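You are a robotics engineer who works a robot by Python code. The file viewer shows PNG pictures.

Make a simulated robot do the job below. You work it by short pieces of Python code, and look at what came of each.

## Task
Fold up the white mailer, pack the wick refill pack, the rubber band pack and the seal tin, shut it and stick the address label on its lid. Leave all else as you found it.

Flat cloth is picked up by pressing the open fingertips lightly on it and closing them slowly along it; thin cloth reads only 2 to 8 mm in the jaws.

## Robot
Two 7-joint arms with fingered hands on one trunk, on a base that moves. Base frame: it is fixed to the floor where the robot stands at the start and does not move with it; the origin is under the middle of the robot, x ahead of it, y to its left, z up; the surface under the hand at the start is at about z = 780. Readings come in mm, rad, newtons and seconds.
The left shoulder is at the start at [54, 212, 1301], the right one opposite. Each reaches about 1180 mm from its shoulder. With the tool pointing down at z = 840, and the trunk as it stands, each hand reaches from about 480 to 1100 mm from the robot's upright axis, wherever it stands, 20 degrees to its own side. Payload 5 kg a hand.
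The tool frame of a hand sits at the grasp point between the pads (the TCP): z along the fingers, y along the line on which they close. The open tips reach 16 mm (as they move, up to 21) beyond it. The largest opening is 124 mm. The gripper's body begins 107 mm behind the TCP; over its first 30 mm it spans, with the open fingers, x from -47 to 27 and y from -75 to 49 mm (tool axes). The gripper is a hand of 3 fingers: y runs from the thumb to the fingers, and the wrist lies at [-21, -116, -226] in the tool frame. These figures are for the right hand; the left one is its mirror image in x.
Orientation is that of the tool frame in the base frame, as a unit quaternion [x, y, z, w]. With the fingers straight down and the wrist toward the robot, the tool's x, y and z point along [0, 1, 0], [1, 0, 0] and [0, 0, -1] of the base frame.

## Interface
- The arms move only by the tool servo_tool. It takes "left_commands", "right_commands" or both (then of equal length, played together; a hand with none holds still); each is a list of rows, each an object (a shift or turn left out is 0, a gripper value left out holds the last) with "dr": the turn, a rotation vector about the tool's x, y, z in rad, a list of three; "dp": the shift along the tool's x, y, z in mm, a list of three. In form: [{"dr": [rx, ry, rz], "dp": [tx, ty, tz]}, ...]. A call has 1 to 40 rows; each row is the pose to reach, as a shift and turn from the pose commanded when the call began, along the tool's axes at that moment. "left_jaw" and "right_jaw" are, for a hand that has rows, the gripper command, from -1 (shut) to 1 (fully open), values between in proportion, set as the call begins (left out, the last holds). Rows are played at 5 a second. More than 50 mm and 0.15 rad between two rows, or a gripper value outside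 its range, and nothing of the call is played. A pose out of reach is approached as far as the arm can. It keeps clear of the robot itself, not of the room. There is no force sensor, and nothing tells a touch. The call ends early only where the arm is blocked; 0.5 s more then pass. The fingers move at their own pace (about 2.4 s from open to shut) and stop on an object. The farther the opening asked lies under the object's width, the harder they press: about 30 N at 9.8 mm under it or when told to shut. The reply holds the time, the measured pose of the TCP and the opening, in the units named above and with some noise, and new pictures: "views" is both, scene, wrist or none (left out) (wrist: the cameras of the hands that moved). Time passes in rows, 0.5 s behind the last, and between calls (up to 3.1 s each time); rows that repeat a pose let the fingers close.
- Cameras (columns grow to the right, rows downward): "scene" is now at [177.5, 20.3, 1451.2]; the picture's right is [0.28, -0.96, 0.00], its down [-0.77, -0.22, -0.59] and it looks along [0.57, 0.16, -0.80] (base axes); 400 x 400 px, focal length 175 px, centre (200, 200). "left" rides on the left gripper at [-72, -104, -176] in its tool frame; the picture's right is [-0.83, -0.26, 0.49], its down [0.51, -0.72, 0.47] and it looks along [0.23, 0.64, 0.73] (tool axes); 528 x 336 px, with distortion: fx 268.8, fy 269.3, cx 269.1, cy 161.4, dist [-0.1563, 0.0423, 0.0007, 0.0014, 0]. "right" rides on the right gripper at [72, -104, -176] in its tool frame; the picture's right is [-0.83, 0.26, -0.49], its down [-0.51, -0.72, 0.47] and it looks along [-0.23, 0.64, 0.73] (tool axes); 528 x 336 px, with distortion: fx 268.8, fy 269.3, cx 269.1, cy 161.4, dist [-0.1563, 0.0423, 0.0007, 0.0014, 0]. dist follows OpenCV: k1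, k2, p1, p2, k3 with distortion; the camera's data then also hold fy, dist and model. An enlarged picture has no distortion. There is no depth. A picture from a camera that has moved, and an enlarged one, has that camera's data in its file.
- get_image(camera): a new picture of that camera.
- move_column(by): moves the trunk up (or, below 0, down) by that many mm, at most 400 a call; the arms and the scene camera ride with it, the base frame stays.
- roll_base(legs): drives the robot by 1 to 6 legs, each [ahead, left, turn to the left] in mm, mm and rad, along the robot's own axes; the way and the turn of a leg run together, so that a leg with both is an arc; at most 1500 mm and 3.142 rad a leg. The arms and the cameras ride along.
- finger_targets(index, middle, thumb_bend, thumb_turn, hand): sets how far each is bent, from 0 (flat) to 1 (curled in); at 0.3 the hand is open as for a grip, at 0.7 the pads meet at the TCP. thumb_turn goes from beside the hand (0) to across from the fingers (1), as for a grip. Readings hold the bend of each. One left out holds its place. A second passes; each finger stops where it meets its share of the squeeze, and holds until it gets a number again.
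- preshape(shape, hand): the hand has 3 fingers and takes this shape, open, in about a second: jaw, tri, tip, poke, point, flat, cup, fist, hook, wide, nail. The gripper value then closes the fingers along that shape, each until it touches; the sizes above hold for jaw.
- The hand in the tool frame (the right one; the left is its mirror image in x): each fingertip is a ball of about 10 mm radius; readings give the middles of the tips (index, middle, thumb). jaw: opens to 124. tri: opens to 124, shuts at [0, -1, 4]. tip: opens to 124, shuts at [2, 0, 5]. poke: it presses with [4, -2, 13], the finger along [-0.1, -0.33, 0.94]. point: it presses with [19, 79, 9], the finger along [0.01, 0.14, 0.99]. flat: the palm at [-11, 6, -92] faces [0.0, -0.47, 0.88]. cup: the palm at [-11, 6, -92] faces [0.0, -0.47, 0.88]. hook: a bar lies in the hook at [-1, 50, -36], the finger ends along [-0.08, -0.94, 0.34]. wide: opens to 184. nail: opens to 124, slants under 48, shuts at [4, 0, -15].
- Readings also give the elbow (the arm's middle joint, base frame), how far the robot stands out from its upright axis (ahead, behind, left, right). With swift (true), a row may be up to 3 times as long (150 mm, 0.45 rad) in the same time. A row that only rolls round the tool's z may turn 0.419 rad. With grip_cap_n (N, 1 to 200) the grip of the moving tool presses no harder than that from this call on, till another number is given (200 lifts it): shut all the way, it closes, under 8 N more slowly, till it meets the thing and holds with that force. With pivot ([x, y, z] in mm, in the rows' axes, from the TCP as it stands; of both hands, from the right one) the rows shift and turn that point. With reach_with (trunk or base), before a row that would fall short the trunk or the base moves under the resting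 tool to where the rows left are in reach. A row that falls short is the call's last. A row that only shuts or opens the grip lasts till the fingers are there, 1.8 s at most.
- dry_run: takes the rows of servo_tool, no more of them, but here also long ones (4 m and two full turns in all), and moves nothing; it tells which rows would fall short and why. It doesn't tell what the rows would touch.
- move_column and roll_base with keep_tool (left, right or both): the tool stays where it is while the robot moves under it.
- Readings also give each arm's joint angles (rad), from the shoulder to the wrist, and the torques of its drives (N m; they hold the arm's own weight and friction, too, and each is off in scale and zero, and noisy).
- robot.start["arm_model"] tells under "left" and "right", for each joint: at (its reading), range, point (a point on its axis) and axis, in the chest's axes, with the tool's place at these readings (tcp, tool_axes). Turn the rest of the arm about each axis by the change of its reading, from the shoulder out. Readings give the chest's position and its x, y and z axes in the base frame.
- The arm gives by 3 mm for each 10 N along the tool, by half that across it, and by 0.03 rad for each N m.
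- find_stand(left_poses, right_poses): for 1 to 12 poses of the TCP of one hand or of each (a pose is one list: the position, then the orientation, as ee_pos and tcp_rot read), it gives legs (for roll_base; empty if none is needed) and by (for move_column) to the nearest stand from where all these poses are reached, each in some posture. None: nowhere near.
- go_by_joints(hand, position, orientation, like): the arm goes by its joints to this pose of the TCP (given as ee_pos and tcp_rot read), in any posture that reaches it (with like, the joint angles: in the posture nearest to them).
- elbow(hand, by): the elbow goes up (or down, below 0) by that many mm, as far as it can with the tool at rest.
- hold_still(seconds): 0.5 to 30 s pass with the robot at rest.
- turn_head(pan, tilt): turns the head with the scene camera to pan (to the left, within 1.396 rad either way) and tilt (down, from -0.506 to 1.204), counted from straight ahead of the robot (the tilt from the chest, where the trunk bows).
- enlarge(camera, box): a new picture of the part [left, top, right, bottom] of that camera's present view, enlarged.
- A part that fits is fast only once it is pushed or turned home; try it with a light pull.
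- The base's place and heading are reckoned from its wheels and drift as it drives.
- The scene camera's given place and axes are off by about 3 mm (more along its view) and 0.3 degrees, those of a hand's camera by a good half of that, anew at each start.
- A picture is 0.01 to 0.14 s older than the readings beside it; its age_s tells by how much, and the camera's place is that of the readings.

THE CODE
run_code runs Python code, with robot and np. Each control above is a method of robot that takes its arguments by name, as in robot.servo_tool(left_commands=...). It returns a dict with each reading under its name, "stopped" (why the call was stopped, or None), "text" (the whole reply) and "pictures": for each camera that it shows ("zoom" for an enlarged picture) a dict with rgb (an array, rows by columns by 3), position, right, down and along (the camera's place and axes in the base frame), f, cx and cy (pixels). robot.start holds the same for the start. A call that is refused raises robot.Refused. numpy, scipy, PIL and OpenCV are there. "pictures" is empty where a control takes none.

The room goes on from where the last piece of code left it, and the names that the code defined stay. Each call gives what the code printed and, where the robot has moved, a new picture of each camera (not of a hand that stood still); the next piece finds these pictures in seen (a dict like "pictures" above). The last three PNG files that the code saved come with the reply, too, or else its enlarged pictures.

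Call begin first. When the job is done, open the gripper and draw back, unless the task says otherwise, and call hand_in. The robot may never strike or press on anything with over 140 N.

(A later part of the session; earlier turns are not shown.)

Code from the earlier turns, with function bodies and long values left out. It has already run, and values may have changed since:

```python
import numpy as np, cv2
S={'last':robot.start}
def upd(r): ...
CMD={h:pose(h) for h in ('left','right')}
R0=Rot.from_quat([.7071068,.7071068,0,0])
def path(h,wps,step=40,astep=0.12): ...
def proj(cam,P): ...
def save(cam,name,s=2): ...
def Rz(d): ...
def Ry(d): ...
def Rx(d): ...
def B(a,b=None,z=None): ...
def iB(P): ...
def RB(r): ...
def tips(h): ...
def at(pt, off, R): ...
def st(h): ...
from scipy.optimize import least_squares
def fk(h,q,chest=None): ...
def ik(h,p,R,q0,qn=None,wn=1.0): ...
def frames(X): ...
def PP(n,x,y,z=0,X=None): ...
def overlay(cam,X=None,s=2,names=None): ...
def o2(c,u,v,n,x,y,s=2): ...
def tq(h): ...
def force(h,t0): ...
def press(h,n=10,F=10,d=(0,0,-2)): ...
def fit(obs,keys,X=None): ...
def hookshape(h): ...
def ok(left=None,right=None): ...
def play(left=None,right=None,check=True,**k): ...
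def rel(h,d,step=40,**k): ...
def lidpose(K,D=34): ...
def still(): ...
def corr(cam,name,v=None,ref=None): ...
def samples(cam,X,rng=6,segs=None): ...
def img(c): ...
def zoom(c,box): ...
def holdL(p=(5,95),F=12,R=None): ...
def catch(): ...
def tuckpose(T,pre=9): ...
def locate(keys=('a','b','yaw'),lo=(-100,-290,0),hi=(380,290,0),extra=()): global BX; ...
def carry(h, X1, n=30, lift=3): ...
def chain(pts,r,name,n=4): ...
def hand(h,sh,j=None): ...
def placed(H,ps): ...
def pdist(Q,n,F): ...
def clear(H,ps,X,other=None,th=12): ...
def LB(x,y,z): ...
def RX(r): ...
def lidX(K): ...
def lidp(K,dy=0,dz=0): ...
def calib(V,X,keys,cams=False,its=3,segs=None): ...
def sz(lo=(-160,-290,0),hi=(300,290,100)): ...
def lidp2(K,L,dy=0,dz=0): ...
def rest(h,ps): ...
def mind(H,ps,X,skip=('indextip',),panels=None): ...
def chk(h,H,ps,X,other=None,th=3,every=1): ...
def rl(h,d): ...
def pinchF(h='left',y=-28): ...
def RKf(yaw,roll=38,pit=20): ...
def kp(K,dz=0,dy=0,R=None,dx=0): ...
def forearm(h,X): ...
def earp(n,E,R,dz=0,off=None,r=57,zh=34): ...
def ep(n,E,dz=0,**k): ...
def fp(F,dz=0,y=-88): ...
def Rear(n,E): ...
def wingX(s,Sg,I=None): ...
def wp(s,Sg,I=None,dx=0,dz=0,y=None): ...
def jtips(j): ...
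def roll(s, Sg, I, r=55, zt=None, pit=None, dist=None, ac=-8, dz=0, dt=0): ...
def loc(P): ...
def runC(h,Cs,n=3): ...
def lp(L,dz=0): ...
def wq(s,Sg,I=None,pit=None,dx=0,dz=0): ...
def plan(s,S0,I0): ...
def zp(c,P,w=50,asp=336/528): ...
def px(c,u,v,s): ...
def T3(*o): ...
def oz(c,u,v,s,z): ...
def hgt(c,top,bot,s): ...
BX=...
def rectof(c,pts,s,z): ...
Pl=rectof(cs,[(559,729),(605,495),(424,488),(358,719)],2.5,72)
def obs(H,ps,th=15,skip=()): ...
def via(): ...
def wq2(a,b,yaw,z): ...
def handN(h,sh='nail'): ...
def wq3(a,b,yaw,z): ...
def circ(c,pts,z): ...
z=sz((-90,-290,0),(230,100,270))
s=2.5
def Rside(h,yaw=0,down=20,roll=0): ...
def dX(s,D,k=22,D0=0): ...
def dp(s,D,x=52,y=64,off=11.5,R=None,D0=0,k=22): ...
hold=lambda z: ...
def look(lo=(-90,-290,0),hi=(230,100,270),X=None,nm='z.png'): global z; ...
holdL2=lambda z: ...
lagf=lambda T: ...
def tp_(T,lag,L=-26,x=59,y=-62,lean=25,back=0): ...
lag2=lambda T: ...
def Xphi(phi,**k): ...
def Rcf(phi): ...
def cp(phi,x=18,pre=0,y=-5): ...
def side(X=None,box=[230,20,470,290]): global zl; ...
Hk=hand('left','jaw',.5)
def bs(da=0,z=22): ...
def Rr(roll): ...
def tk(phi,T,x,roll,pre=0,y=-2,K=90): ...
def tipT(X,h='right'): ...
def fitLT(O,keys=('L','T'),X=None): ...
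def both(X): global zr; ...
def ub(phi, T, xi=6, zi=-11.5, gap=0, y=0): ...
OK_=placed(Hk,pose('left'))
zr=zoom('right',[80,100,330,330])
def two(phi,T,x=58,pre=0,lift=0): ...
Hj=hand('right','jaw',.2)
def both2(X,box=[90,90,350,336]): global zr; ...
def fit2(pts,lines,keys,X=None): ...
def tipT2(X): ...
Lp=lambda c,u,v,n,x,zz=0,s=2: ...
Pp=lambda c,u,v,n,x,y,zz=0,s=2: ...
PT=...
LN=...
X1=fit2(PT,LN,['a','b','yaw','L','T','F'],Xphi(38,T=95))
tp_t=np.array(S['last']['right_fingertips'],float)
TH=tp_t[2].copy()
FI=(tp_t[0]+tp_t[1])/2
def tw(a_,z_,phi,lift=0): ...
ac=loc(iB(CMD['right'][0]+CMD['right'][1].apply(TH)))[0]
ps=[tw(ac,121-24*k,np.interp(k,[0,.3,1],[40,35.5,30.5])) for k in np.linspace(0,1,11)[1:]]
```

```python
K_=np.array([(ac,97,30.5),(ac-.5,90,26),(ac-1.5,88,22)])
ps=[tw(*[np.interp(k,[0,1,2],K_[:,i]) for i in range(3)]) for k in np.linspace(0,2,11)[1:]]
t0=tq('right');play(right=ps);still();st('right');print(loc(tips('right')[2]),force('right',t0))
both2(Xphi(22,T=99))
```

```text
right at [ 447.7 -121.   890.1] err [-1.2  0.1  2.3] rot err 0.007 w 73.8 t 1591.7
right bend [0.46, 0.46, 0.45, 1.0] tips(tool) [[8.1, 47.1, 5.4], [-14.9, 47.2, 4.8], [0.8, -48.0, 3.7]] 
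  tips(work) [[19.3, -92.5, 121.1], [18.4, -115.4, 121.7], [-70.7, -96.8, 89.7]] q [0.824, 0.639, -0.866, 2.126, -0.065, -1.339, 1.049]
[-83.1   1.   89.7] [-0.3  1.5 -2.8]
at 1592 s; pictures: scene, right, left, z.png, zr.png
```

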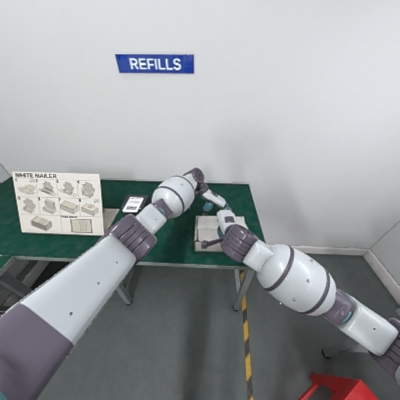

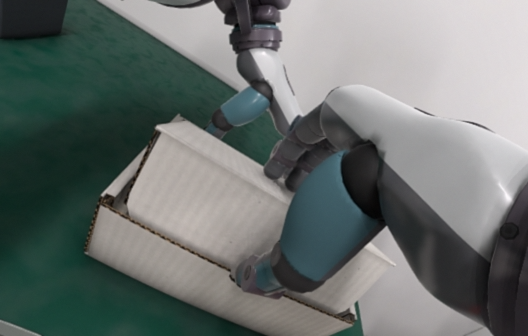

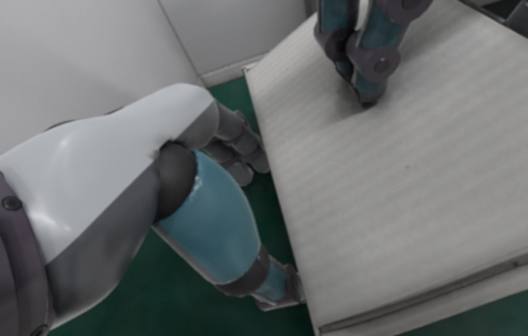

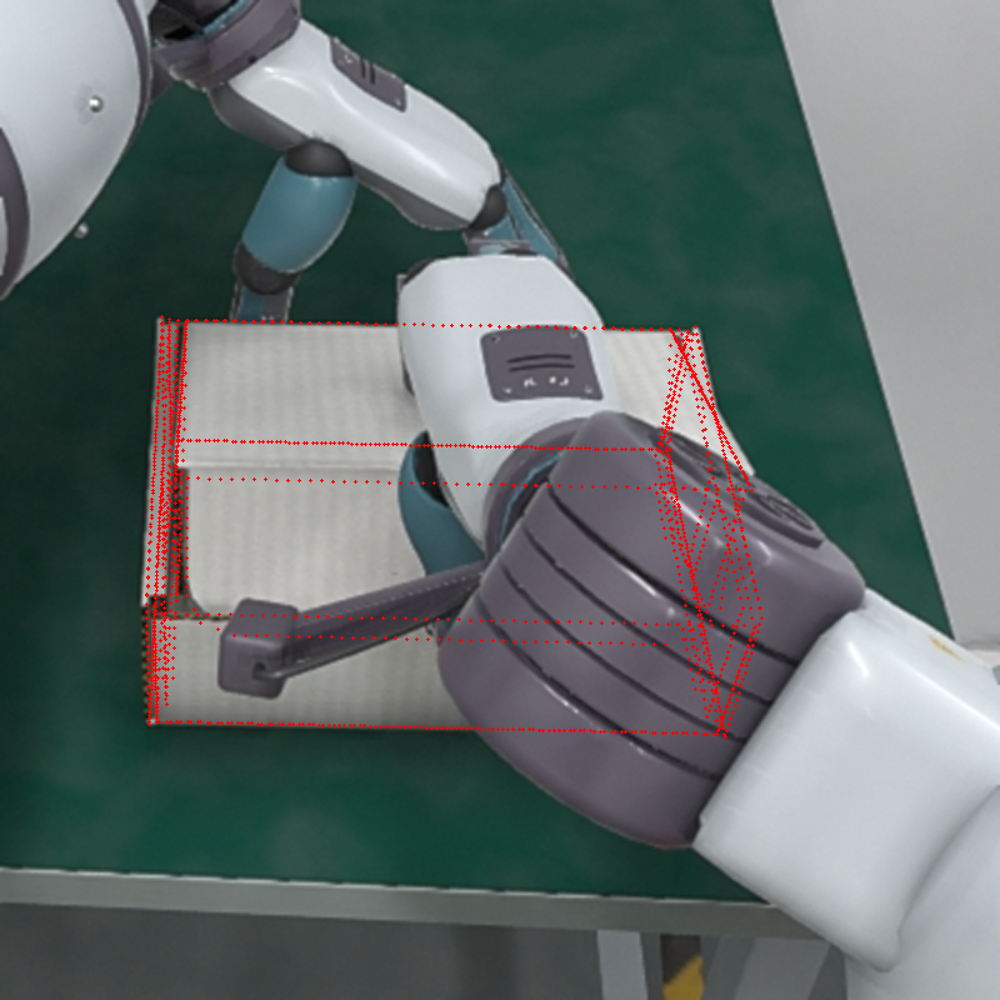

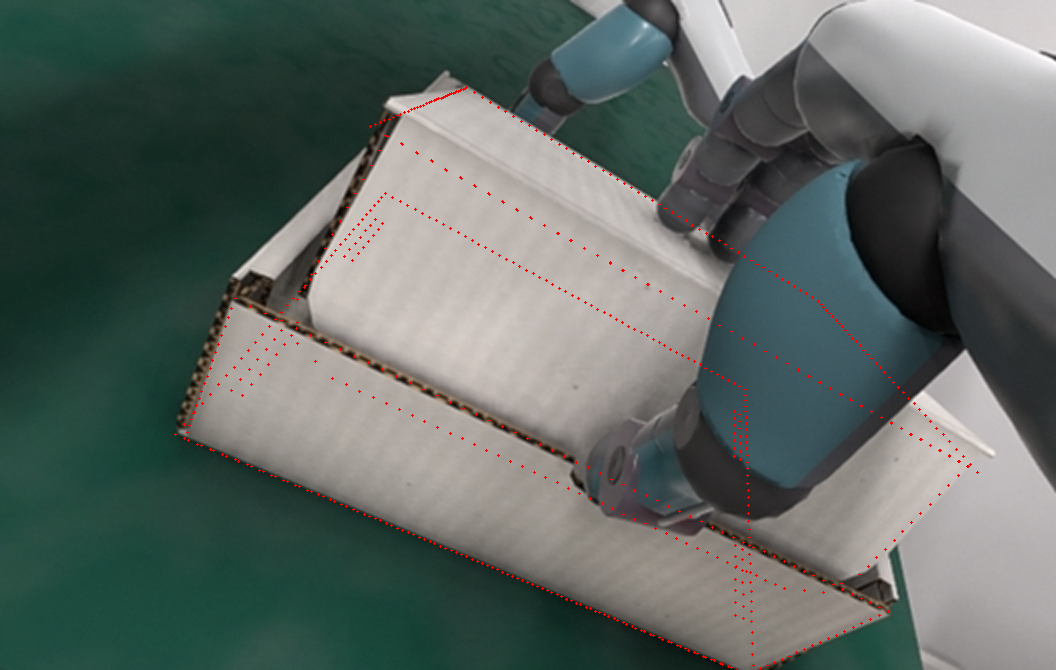

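```python
def fl(r_,phi,pitch,y=-4,off=12): return at(PP('L',r_,y,-off,Xphi(phi)),FI,RX(Ry(-pitch)*R0))
Pf=iB(CMD['right'][0]+CMD['right'][1].apply(FI));v=(np.linalg.inv(frames(Xphi(22))['L'])@np.r_[Pf,1])[:3];print(v)
pt0=np.degrees(np.arcsin(CMD['right'][1].apply([0,1,0])[2]));print(pt0)
ps=[fl(v[0]+4*k,22-2*k,pt0-16*k,v[1]) for k in np.linspace(0,1,6)[1:]]+[fl(v[0]+4+6*k,20-12*k,(pt0-16)*(1-k)-5*k,v[1]) for k in np.linspace(0,1,9)[1:]]
chk('right',Hj,ps[-1:],Xphi(8,T=92),OK_,th=8)
t0=tq('right');play(right=ps);still();st('right');print(force('right',t0))
both2(Xphi(11,T=94),box=[90,60,380,336])
```

```text
[ 77.6  -3.3 -12. ]
20.025510501220463
right 0 middletip/L:0 indextip/L:0
right at [ 430.2 -124.6  893.6] err [-0.4 -1.1  1.7] rot err 0.006 w 75.3 t 1595.4
right bend [0.46, 0.46, 0.45, 0.99] tips(tool) [[8.1, 47.1, 5.4], [-16.5, 46.1, 5.3], [-0.7, -48.8, 3.9]] 
  tips(work) [[1.9, -93.2, 104.7], [0.0, -117.8, 105.0], [-93.8, -98.7, 114.1]] q [0.965, 0.572, -0.792, 2.028, 0.419, -1.635, 0.904]
[7.  3.2 2.7]
at 1596 s; pictures: scene, right, z.png, zr.png
```

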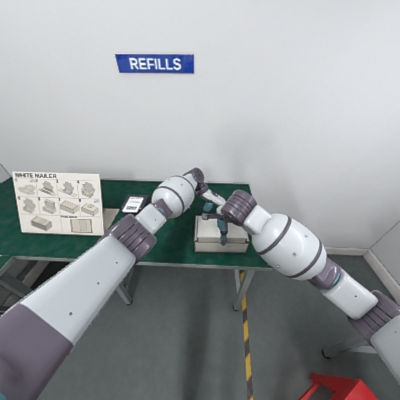

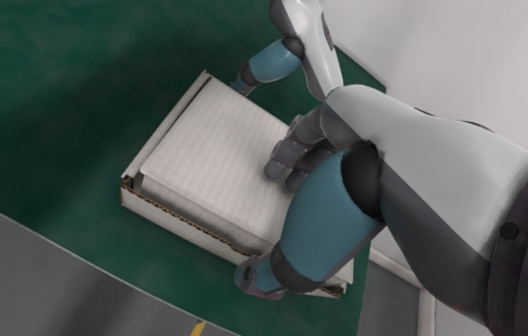

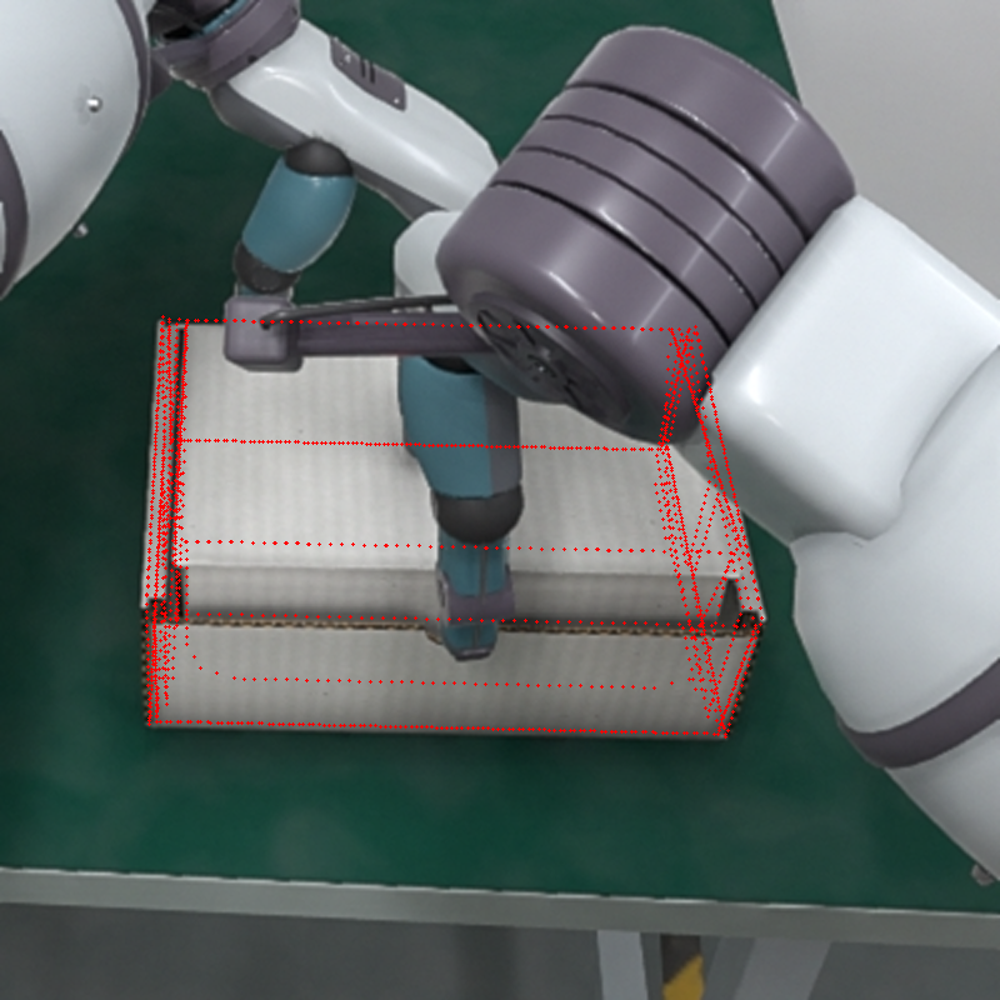

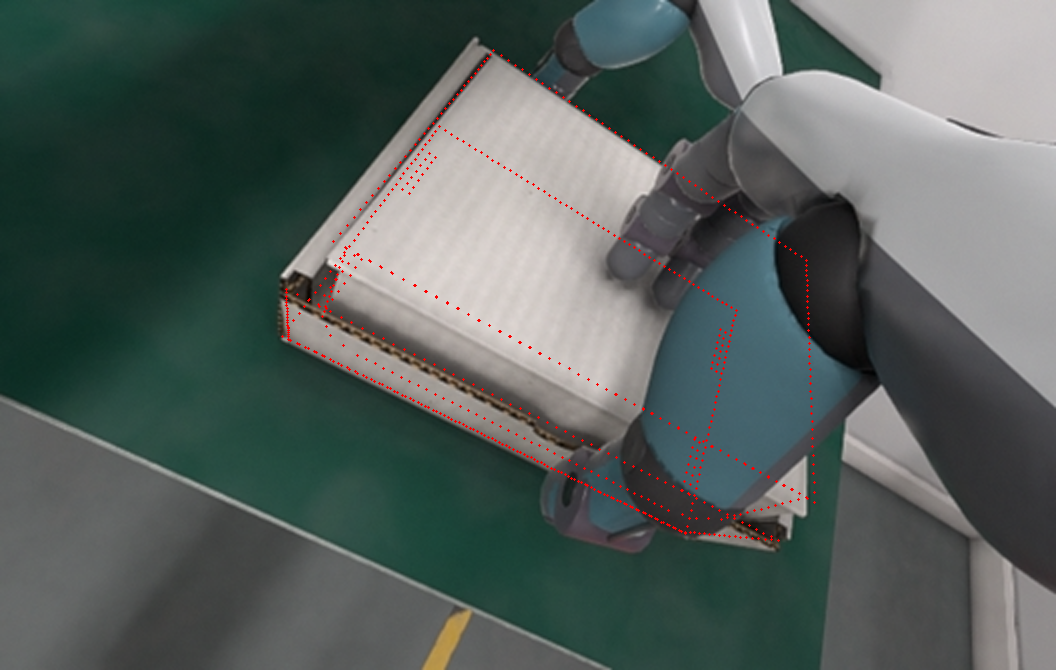

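```python
still();press('right',11,12,(-.1,0,-1.5));st('right')
both2(Xphi(0,T=88),box=[90,60,380,336])
```

```text
cmd [-44.3 -98.7 110.4] err [-0.4  0.3  1.5] tipz [102.8 103.4 111.8] F [-1.8 -0.9 -1.4]
cmd [-44.4 -98.7 108.9] err [-0.2  0.5  1.8] tipz [101.6 102.2 110.6] F [-1.7 -0.4 -1.3]
cmd [-44.5 -98.7 107.4] err [-1.1 -0.2  1. ] tipz [ 99.3  99.9 108.3] F [-1.3 -0.  -1.1]
cmd [-44.6 -98.7 105.9] err [-1.9 -0.8  0.8] tipz [ 97.6  99.  106.6] F [-2.  -1.3 -0.8]
cmd [-44.7 -98.7 104.4] err [-1.6  0.6  1.2] tipz [ 96.4  97.3 105.5] F [-1.1 -0.3 -1.8]
cmd [-44.8 -98.7 102.9] err [-0.6  0.6  1.2] tipz [ 94.9  95.7 104.1] F [-1.1 -0.9 -1.2]
cmd [-44.9 -98.7 101.4] err [-1.   0.3  1.6] tipz [ 93.8  94.6 103. ] F [-1.2 -1.2 -1.4]
cmd [-45.  -98.7  99.9] err [-0.6 -0.1  1.1] tipz [ 91.8  92.6 101. ] F [-1.7 -0.4 -0.5]
cmd [-45.1 -98.7  98.4] err [-1.5  1.2  0.6] tipz [89.8 90.6 99. ] F [-3.5 -1.7  0.4]
cmd [-45.2 -98.7  96.9] err [-0.6  0.4  1.4] tipz [89.1 89.9 98.3] F [-4.1 -1.4 -1.7]
cmd [-45.3 -98.7  95.4] err [-0.5  0.5  2.8] tipz [89.  89.8 98.1] F [-2.6 -1.2 -4.5]
right bend [0.46, 0.46, 0.45, 0.99] tips(tool) [[7.8, 46.8, 5.5], [-16.3, 46.2, 4.8], [-0.7, -48.8, 3.9]] 
  tips(work) [[0.6, -92.0, 89.0], [-0.8, -116.1, 89.8], [-94.8, -97.2, 98.1]] q [0.944, 0.574, -0.799, 2.018, 0.398, -1.606, 0.906]
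at 1603 s; pictures: scene, right, z.png, zr.png
```

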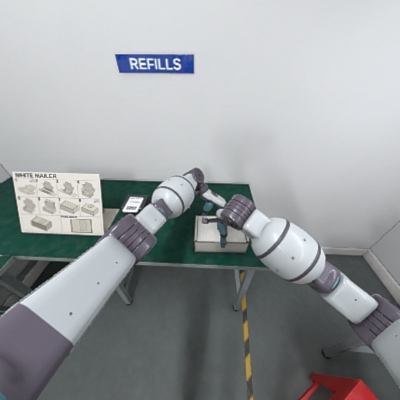

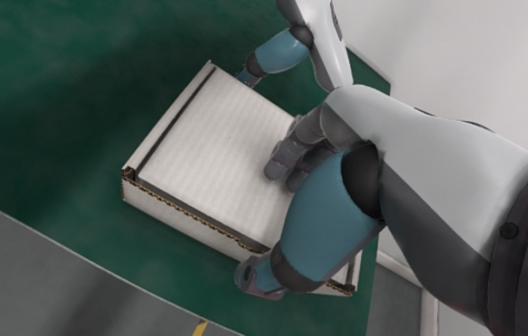

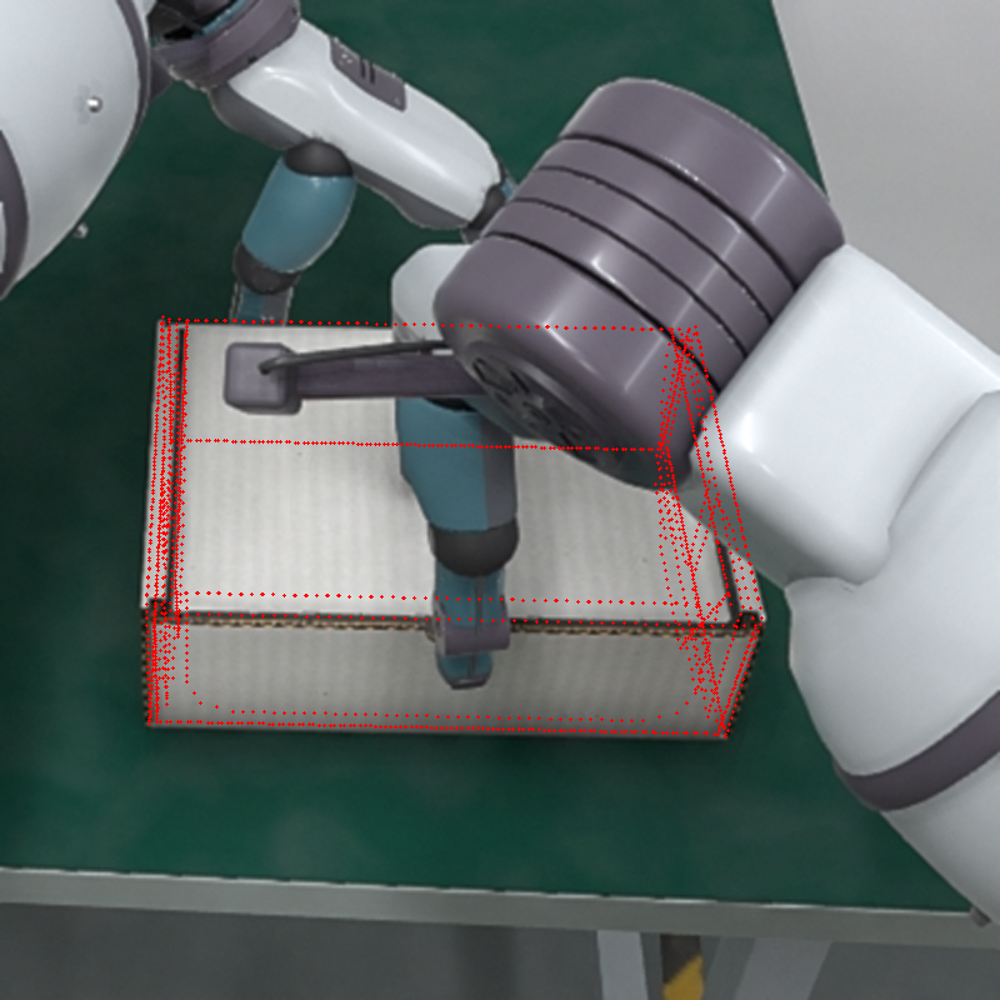

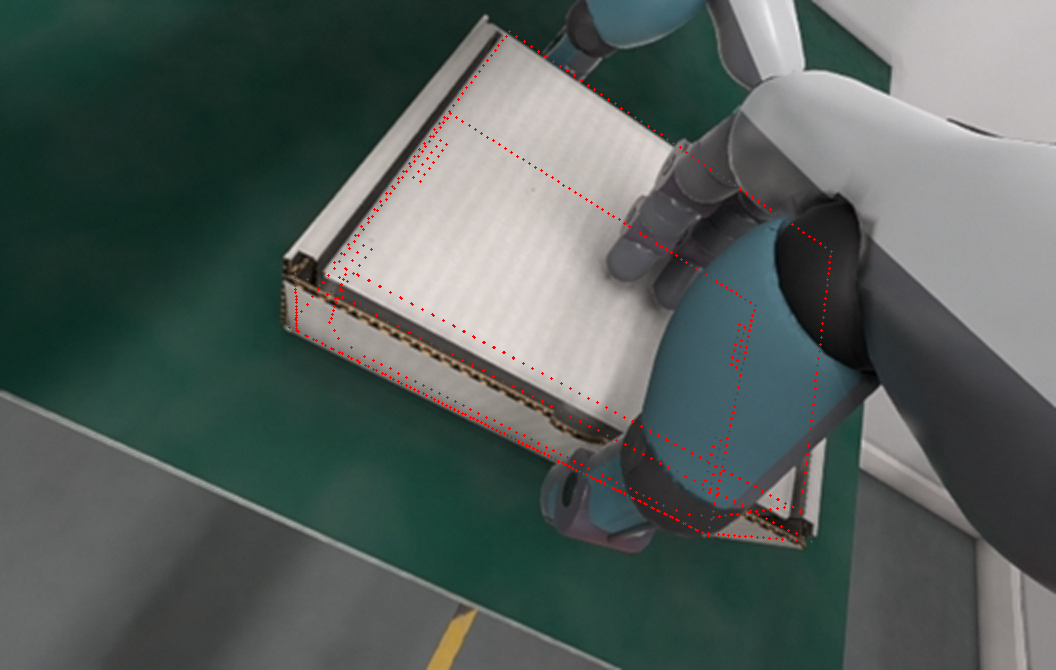

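```python
upd(robot.hold_still(seconds=6))
rel('right',[0,0,20],step=4)
ps=path('right',[at(LB(-90,-200,200),[0,0,0],RX(Rz(40)*R0))]);play(right=ps)
ps=path('left',[bs(20,30)+(10,),bs(30,130),at(LB(70,200,170),[0,0,0],RX(Rz(-75)*R0))]);chk('left',Hk,ps,Xphi(0,T=88),th=5);obs(Hk,ps)
play(left=ps);upd(robot.hold_still(seconds=3))
BX.update(Xphi(0,T=88));look((-110,-240,0),(110,40,90))
zl=zp('left',LB(-20,60,70),110);save(zl,'zl.png',2)
zr=zp('right',LB(-20,-40,70),110);save(zr,'zr.png',2)
```

```text
right at [ 429.1 -123.4  896.1] err [-0.4  0.2  0.7] rot err 0.004 w 75.4 t 1609.9
right at [ 421.1 -327.   980.9] err [-2.1 -0.9  0.9] rot err 0.009 w 75.4 t 1611.6
left at [531.1  92.  949.4] err [ 0.8  0.8 -0.6] rot err 0.002 w 93.5 t 1614.6
at 1618 s; pictures: scene, right, left, z.png, zl.png, zr.png
```

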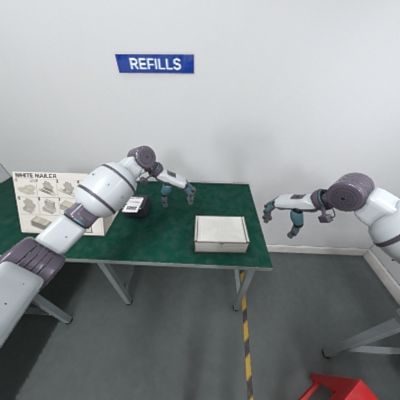

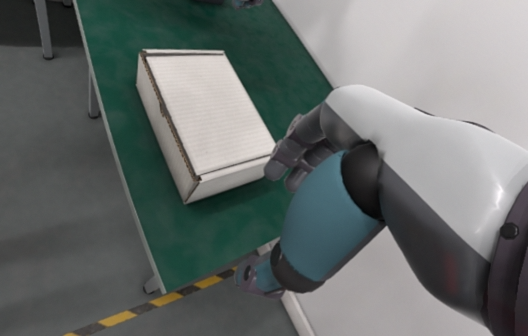

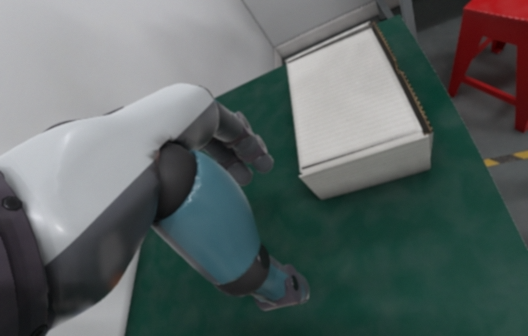

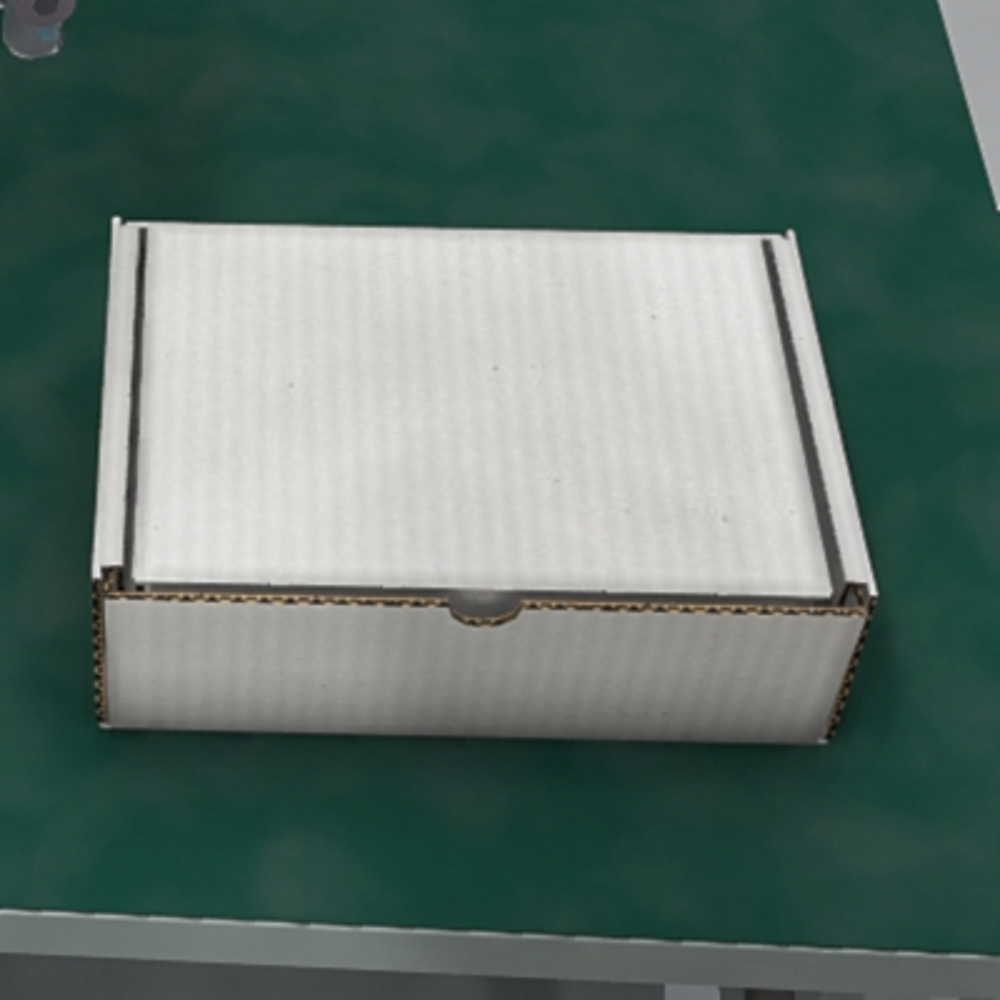

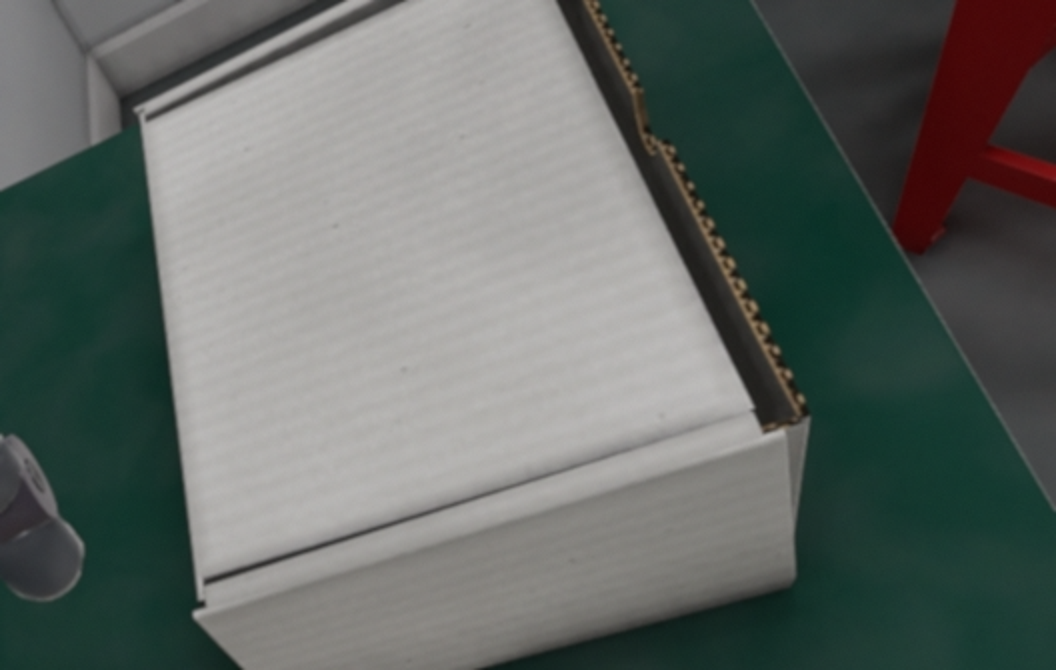

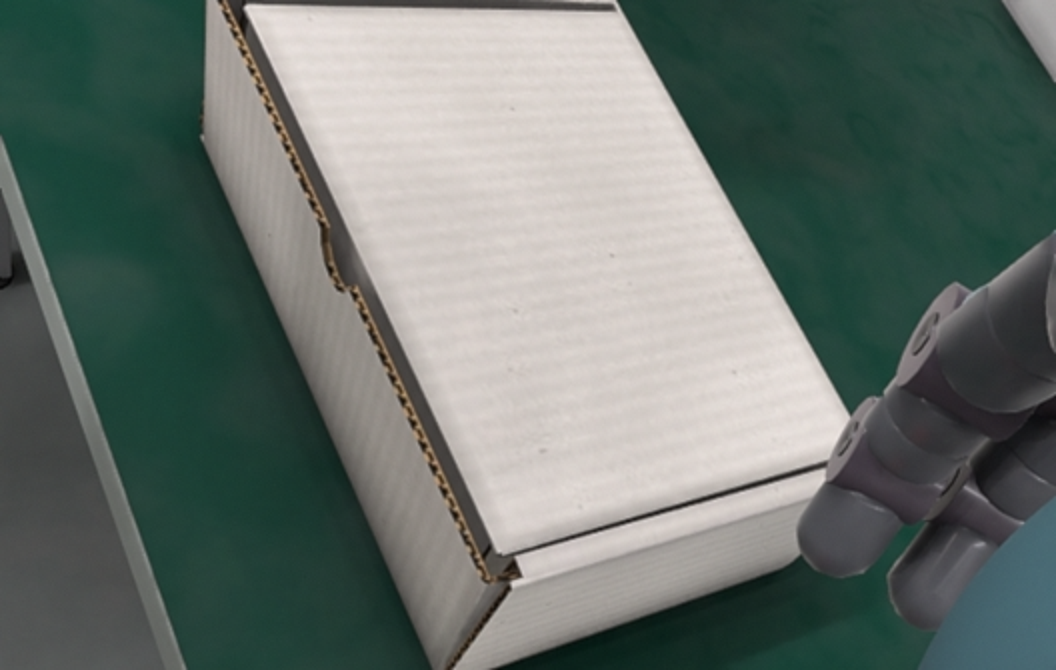

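```python
X1=fit([o2(z,101,728,'base',-75.5,116.5,s),o2(z,827,744,'base',-75.5,-116.5,s),o2(z,135,581,'L',145,105,s),o2(z,832,595,'L',145,-105,s),o2(z,147,226,'L',0,105,s),o2(z,762,237,'L',0,-105,s),o2(z,105,597,'F',78.5,-112.5,s),o2(z,864,611,'F',78.5,112.5,s),
 o2(zr,247,5,'L',145,105),o2(zr,500,555,'L',145,-105),o2(zl,755,408,'L',145,105),o2(zl,146,121,'L',0,-105),o2(zl,205,580,'L',0,105),o2(zl,794,582,'base',-75.5,116.5),o2(zl,809,415,'F',78.5,-112.5)],['a','b','yaw','L','F'])
BX.update(X1)
ps=path('left',[(B(-40,250,200),RB(Rz(-30)*Ry(-15)*R0)),(B(-90,330,60),RB(Rz(10)*Ry(-50)*R0))]);obs(Hk,ps);chk('left',Hk,ps,BX,th=10)
play(left=ps)
c0=img('scene');save(c0,'s.png',2)
zl=zp('left',[170,350,50],110);save(zl,'zl.png',2)
```

```text
{'a': 9.7, 'b': -99.8, 'yaw': -2.0, 'L': 92.3, 'F': 85.9} res [-2.2  0.6  0.3  1.3 -1.7 -1.  -1.3 -0.2 -0.3 -2.1 -1.8 -1.3 -0.3 -1.6 -0.3 -0.1 -1.9 -0.3 -1.3 -1.1 -1.7  0.9 -2.  -0.5 -3.9 -2.7  3.9 -2.3 -0.4 -4.5]
left at [315.4 293.1 838.8] err [-0.7  0.9 -1.2] rot err 0.004 w 93.5 t 1621.4
at 1621 s; pictures: scene, left, s.png, zl.png
```

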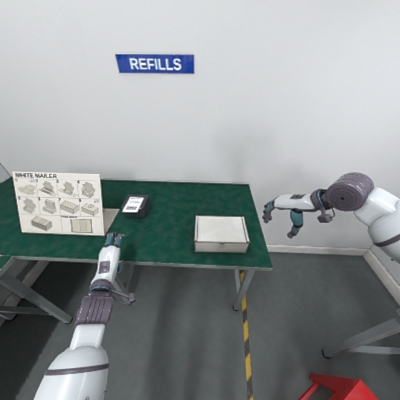

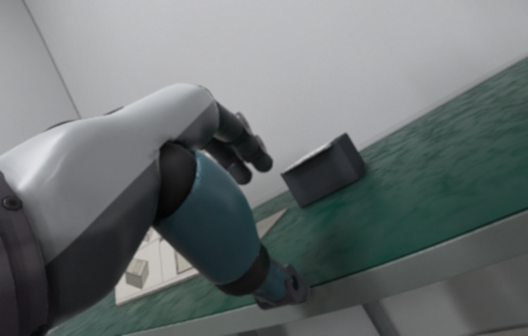

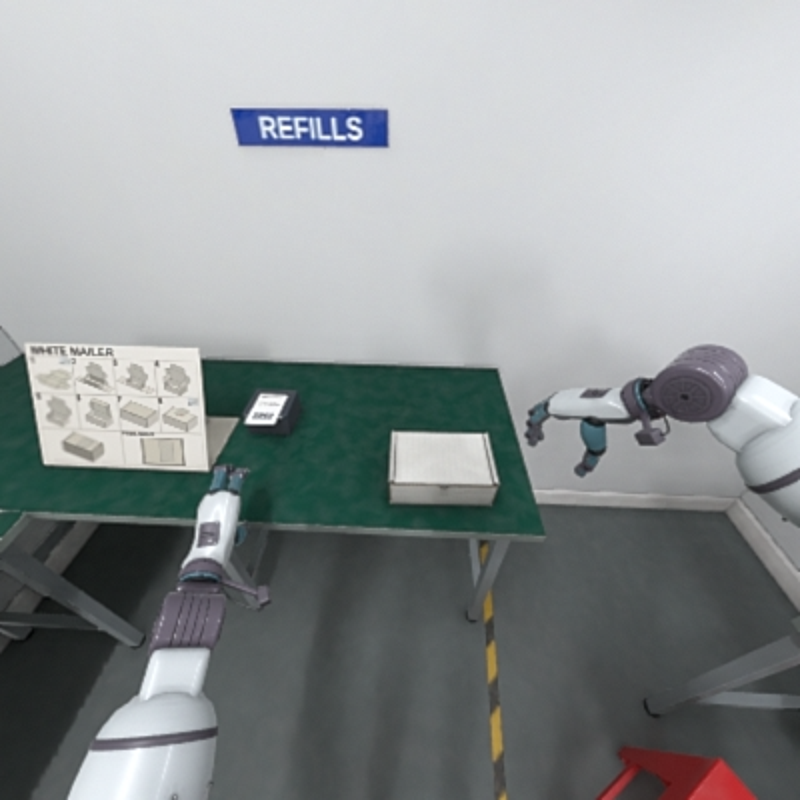

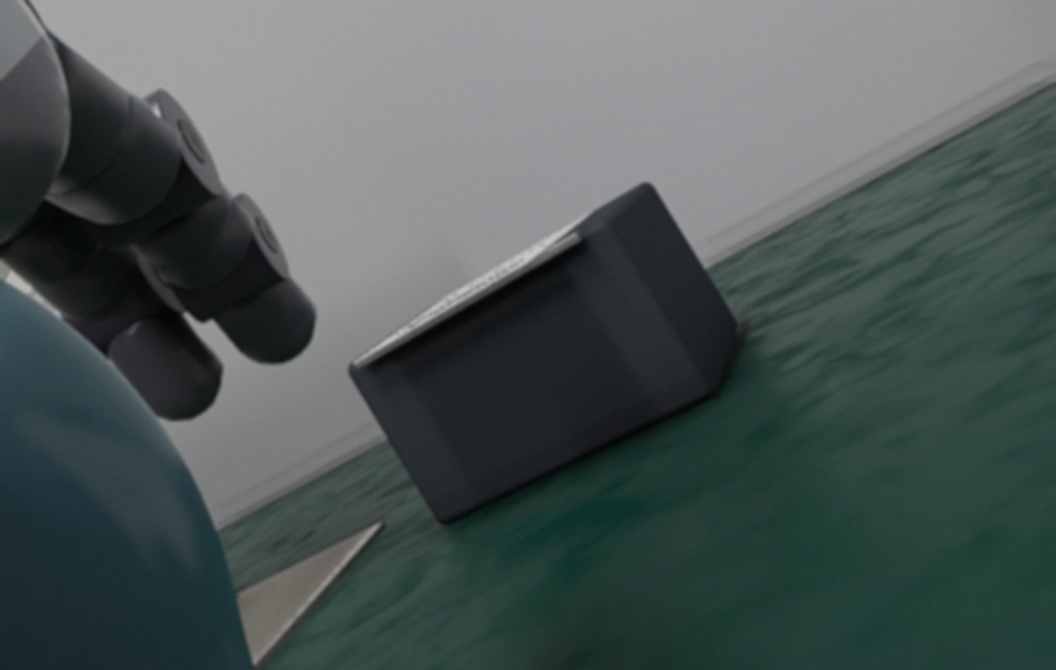

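```python
rel('left',[0,0,50])
r=upd(robot.turn_head(pan=.6,tilt=.65))
c1=zp('scene',[55,540,70],26);save(c1,'c1.png',2.5)
c2=zp('scene',[80,640,140],60);save(c2,'c2.png',2.5)
c3=zp('scene',[180,350,70],22);save(c3,'c3.png',2.5)
```

```text
left at [315.4 292.3 888.6] err [-0.7  0.1 -1.4] rot err 0.005 w 93.5 t 1622.2
at 1624 s; pictures: scene, left, c1.png, c2.png, c3.png
```

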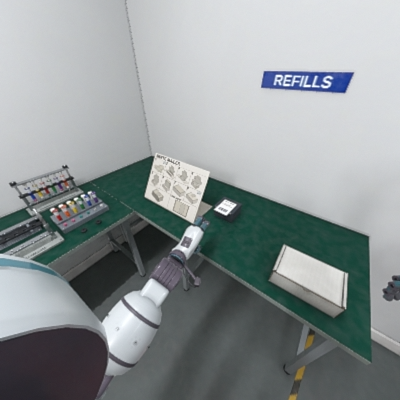

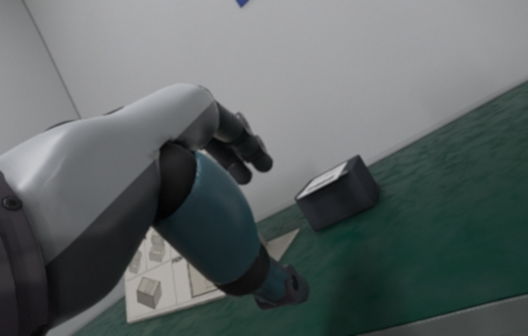

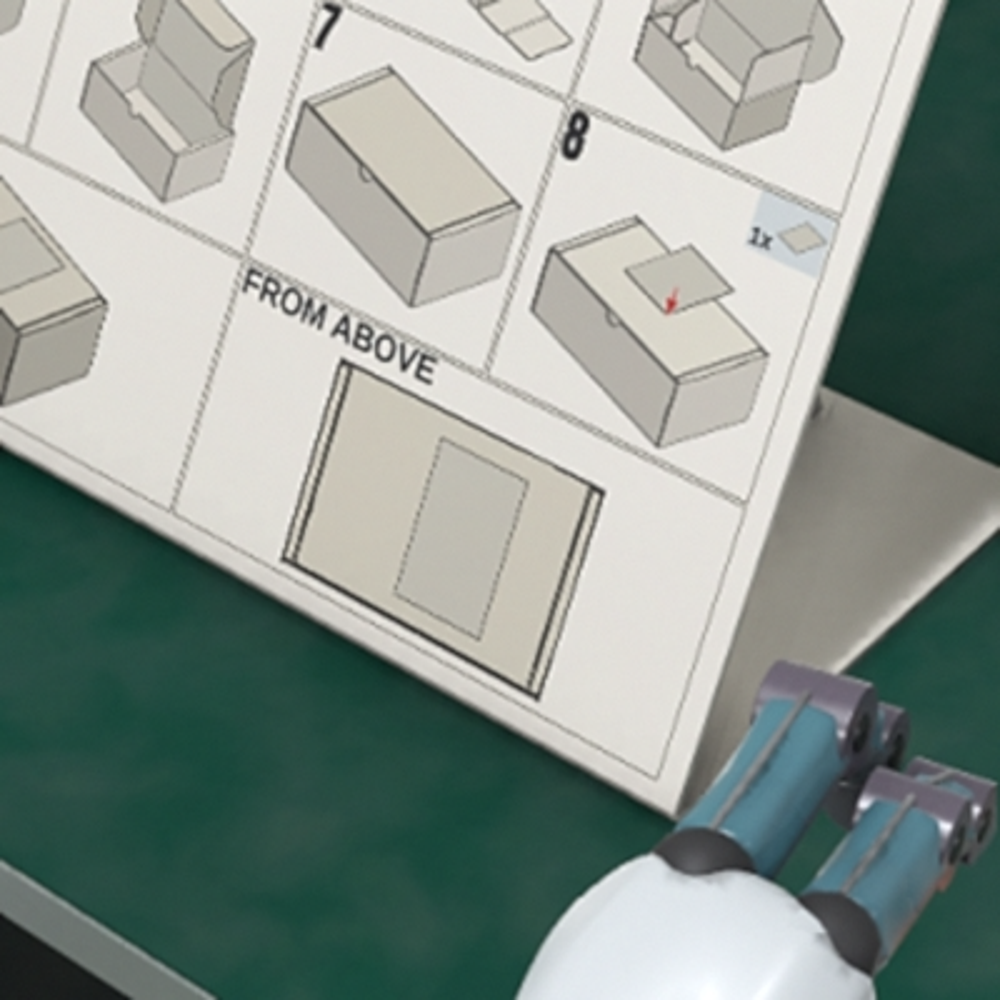

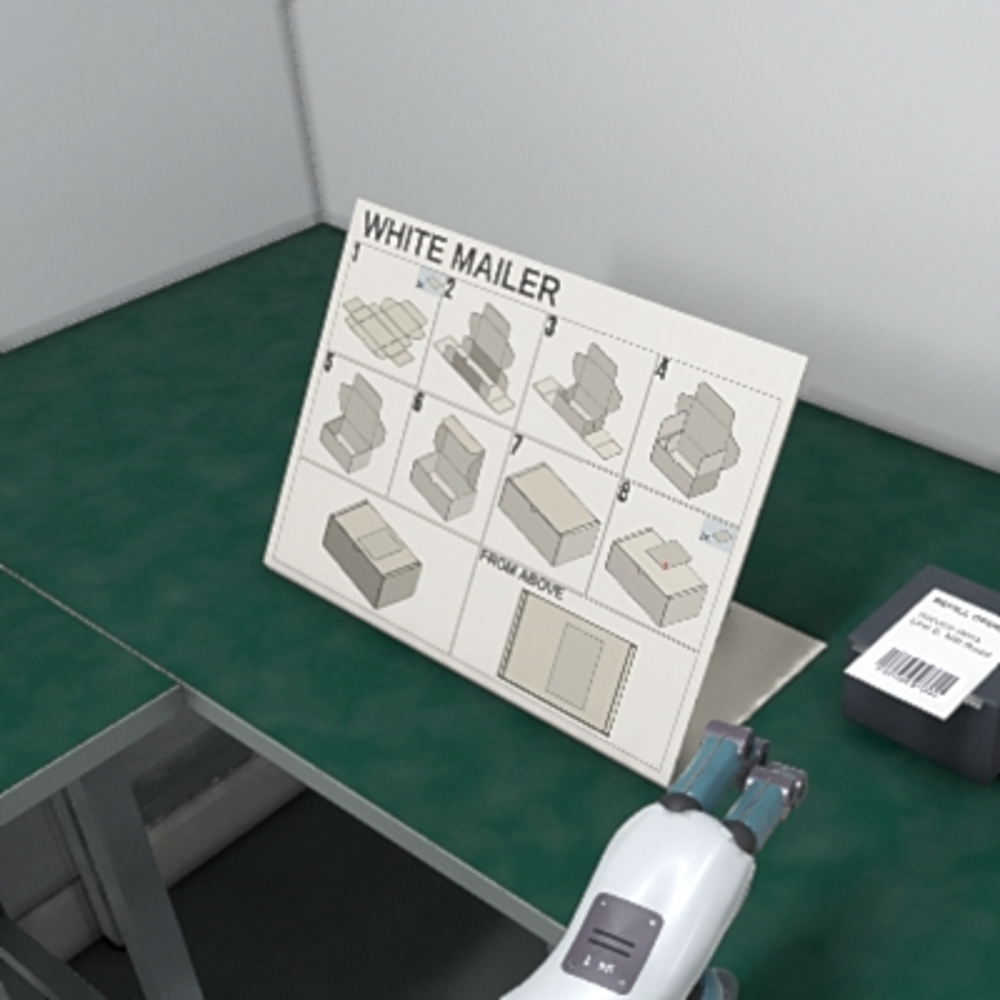

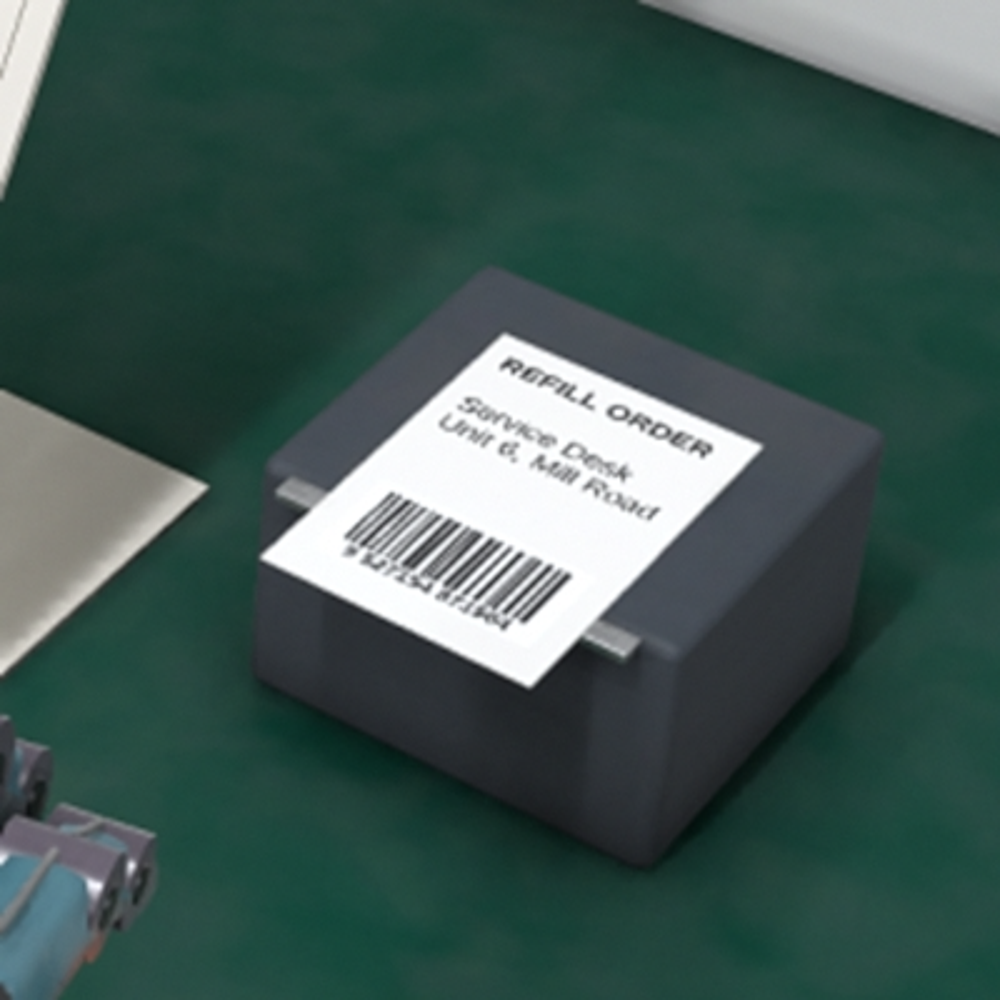

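```python
Hm=cv2.getPerspectiveTransform(np.float32([(342,361),(605,491),(539,699),(282,557)]),np.float32([(75.5,116.5),(75.5,-116.5),(-75.5,-116.5),(-75.5,116.5)]))
Q=cv2.perspectiveTransform(np.float32([[(444,437),(529,483),(481,640),(395,594)]]),Hm)[0];print(Q.round(1),Q.mean(0))
zl=zp('left',[170,350,60],70);save(zl,'zl.png',2)
print(hgt(c3,(657,660),(655,868),2.5),hgt(c3,(884,440),(848,645),2.5))
for zz in (70,72):
    print(zz,[oz(c3,u,v,2.5,zz).round(1)[:2].tolist() for u,v in [(259,557),(531,689),(764,446),(505,334)]],'bar',[oz(c3,u,v,2.5,zz-1).round(1)[:2].tolist() for u,v in [(276,490),(624,657),(641,641)]])
print(Pl)
```

```text
[[ 58.9  16.4]
 [ 56.8 -59.1]
 [-58.5 -60.2]
 [-59.1  16.5]] [ -0.5 -21.6]
(array([158.3, 290.3,   0. ]), np.float64(67.75)) (array([262.8, 284.1,   0. ]), np.float64(69.5))
70 [[132.9, 393.5], [127.3, 316.4], [242.5, 309.0], [247.6, 385.2]] bar [[158.8, 403.5], [150.9, 303.6], [158.4, 302.8]]
72 [[130.8, 392.4], [125.2, 315.6], [240.0, 308.2], [245.2, 384.1]] bar [[156.6, 402.4], [148.8, 302.8], [156.2, 302.0]]
[[121.3 315.9]
 [236.8 308.8]
 [240.8 385.7]
 [125.9 392.4]]
at 1624 s; pictures: zl.png
```

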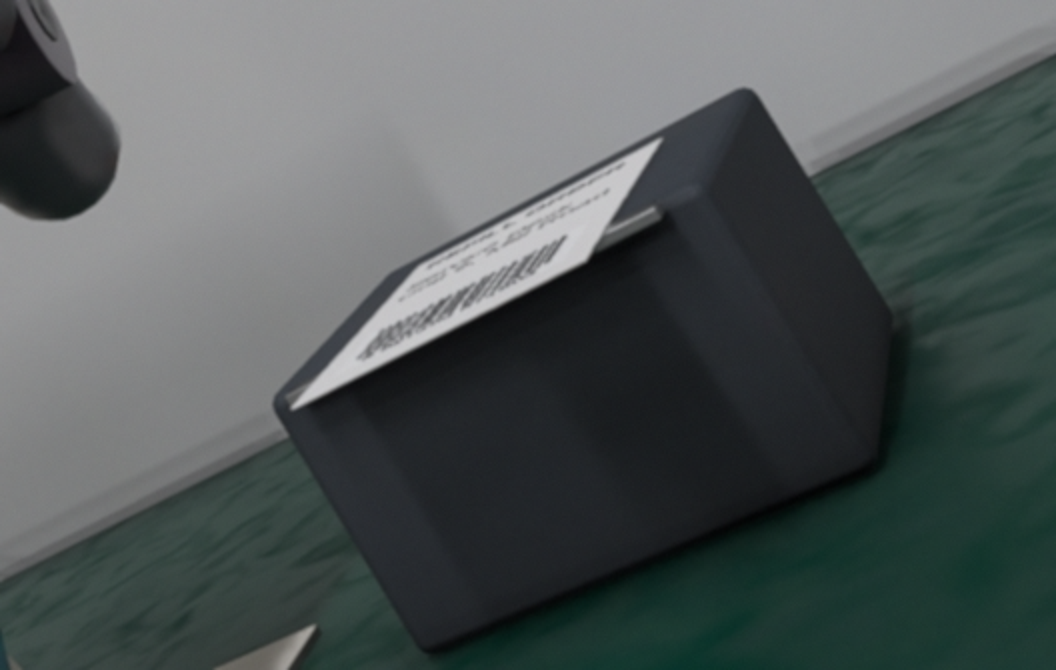

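```python
C=[T3(px(c3,*a_,2.5),px(zl,*b_,2)) for a_,b_ in [((531,689),(584,264)),((259,557),(293,408)),((764,446),(663,138))]];print(C)
FRc,FLc,BRc=[np.array(c_[0]) for c_ in C]
em=(FRc+FLc)/2;yl=np.degrees(np.arctan2(*(BRc-FRc)[[1,0]]));print(em,yl,np.degrees(np.arctan2(*(FLc-FRc)[[1,0]]))-90)
yl=-3.6;u_=Rz(yl).apply([1,0,0])
Rl=Rz(yl)*Ry(-62)*R0;ol=[3,-1,4]
gp=lambda d=15,dz=0:at(em+u_*d+[0,0,dz],ol,Rl)
Hl=hand('left','jaw',-.4)
p=gp();print(clear(Hl,p,BX,th=25));obs(Hl,[p]);q,e,m=ik('left',*p,S['last']['left_joint angles'],wn=.3);print(e,m,q.round(1),[iB(x).round() for x in fk('left',q)[2][3:6]])
```

```text
[([123.0, 315.8, 74.2], [1.1, 1.1]), ([127.4, 391.0, 75.2], [0.3, 0.3]), ([236.9, 307.9, 74.6], [0.7, 0.7])]
[125.2 353.4  74.7] -3.967628758055546 -3.348594814456902

OBS {'disp': (13, 0, 'thumbtip')}
0.0005157612602587432 0.7458937571099944 [ 0.5  0.3 -0.   1.5 -0.2  0.1  0.6] [array([-558.,  378.,   84.]), array([-414.,  389.,   60.]), array([-115.,  387.,   81.])]
at 1624 s; pictures: none, as the robot has not moved
```

```python
upd(robot.turn_head(pan=.3,tilt=.7))
zlA=zl
ps=path('left',[gp(-100,15),gp(-35,0)+(15,)]);obs(Hk,ps);chk('left',Hk,ps,BX,th=12)
play(left=ps,lj=-.4);still();st('left')
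zl=zp('left',em+[20,0,0],75);save(zl,'zl.png',2)
c3=zp('scene',em+[0,0,0],24);save(c3,'c3.png',2.5)
```

```text
left at [488.7 343.5 856.6] err [ 1.6  0.2 -0.9] rot err 0.005 w 36.1 t 1626.9
left bend [0.58, 0.58, 0.59, 1.0] tips(tool) [[-8.9, 27.9, 4.6], [15.3, 27.5, 5.3], [0.1, -29.8, 4.6]] 
  tips(work) [[104.9, 342.9, 99.4], [106.9, 367.0, 98.6], [78.5, 353.3, 48.4]] q [0.36, 0.358, 0.023, 1.641, -0.162, 0.093, 0.531]
at 1627 s; pictures: scene, left, zl.png, c3.png
```

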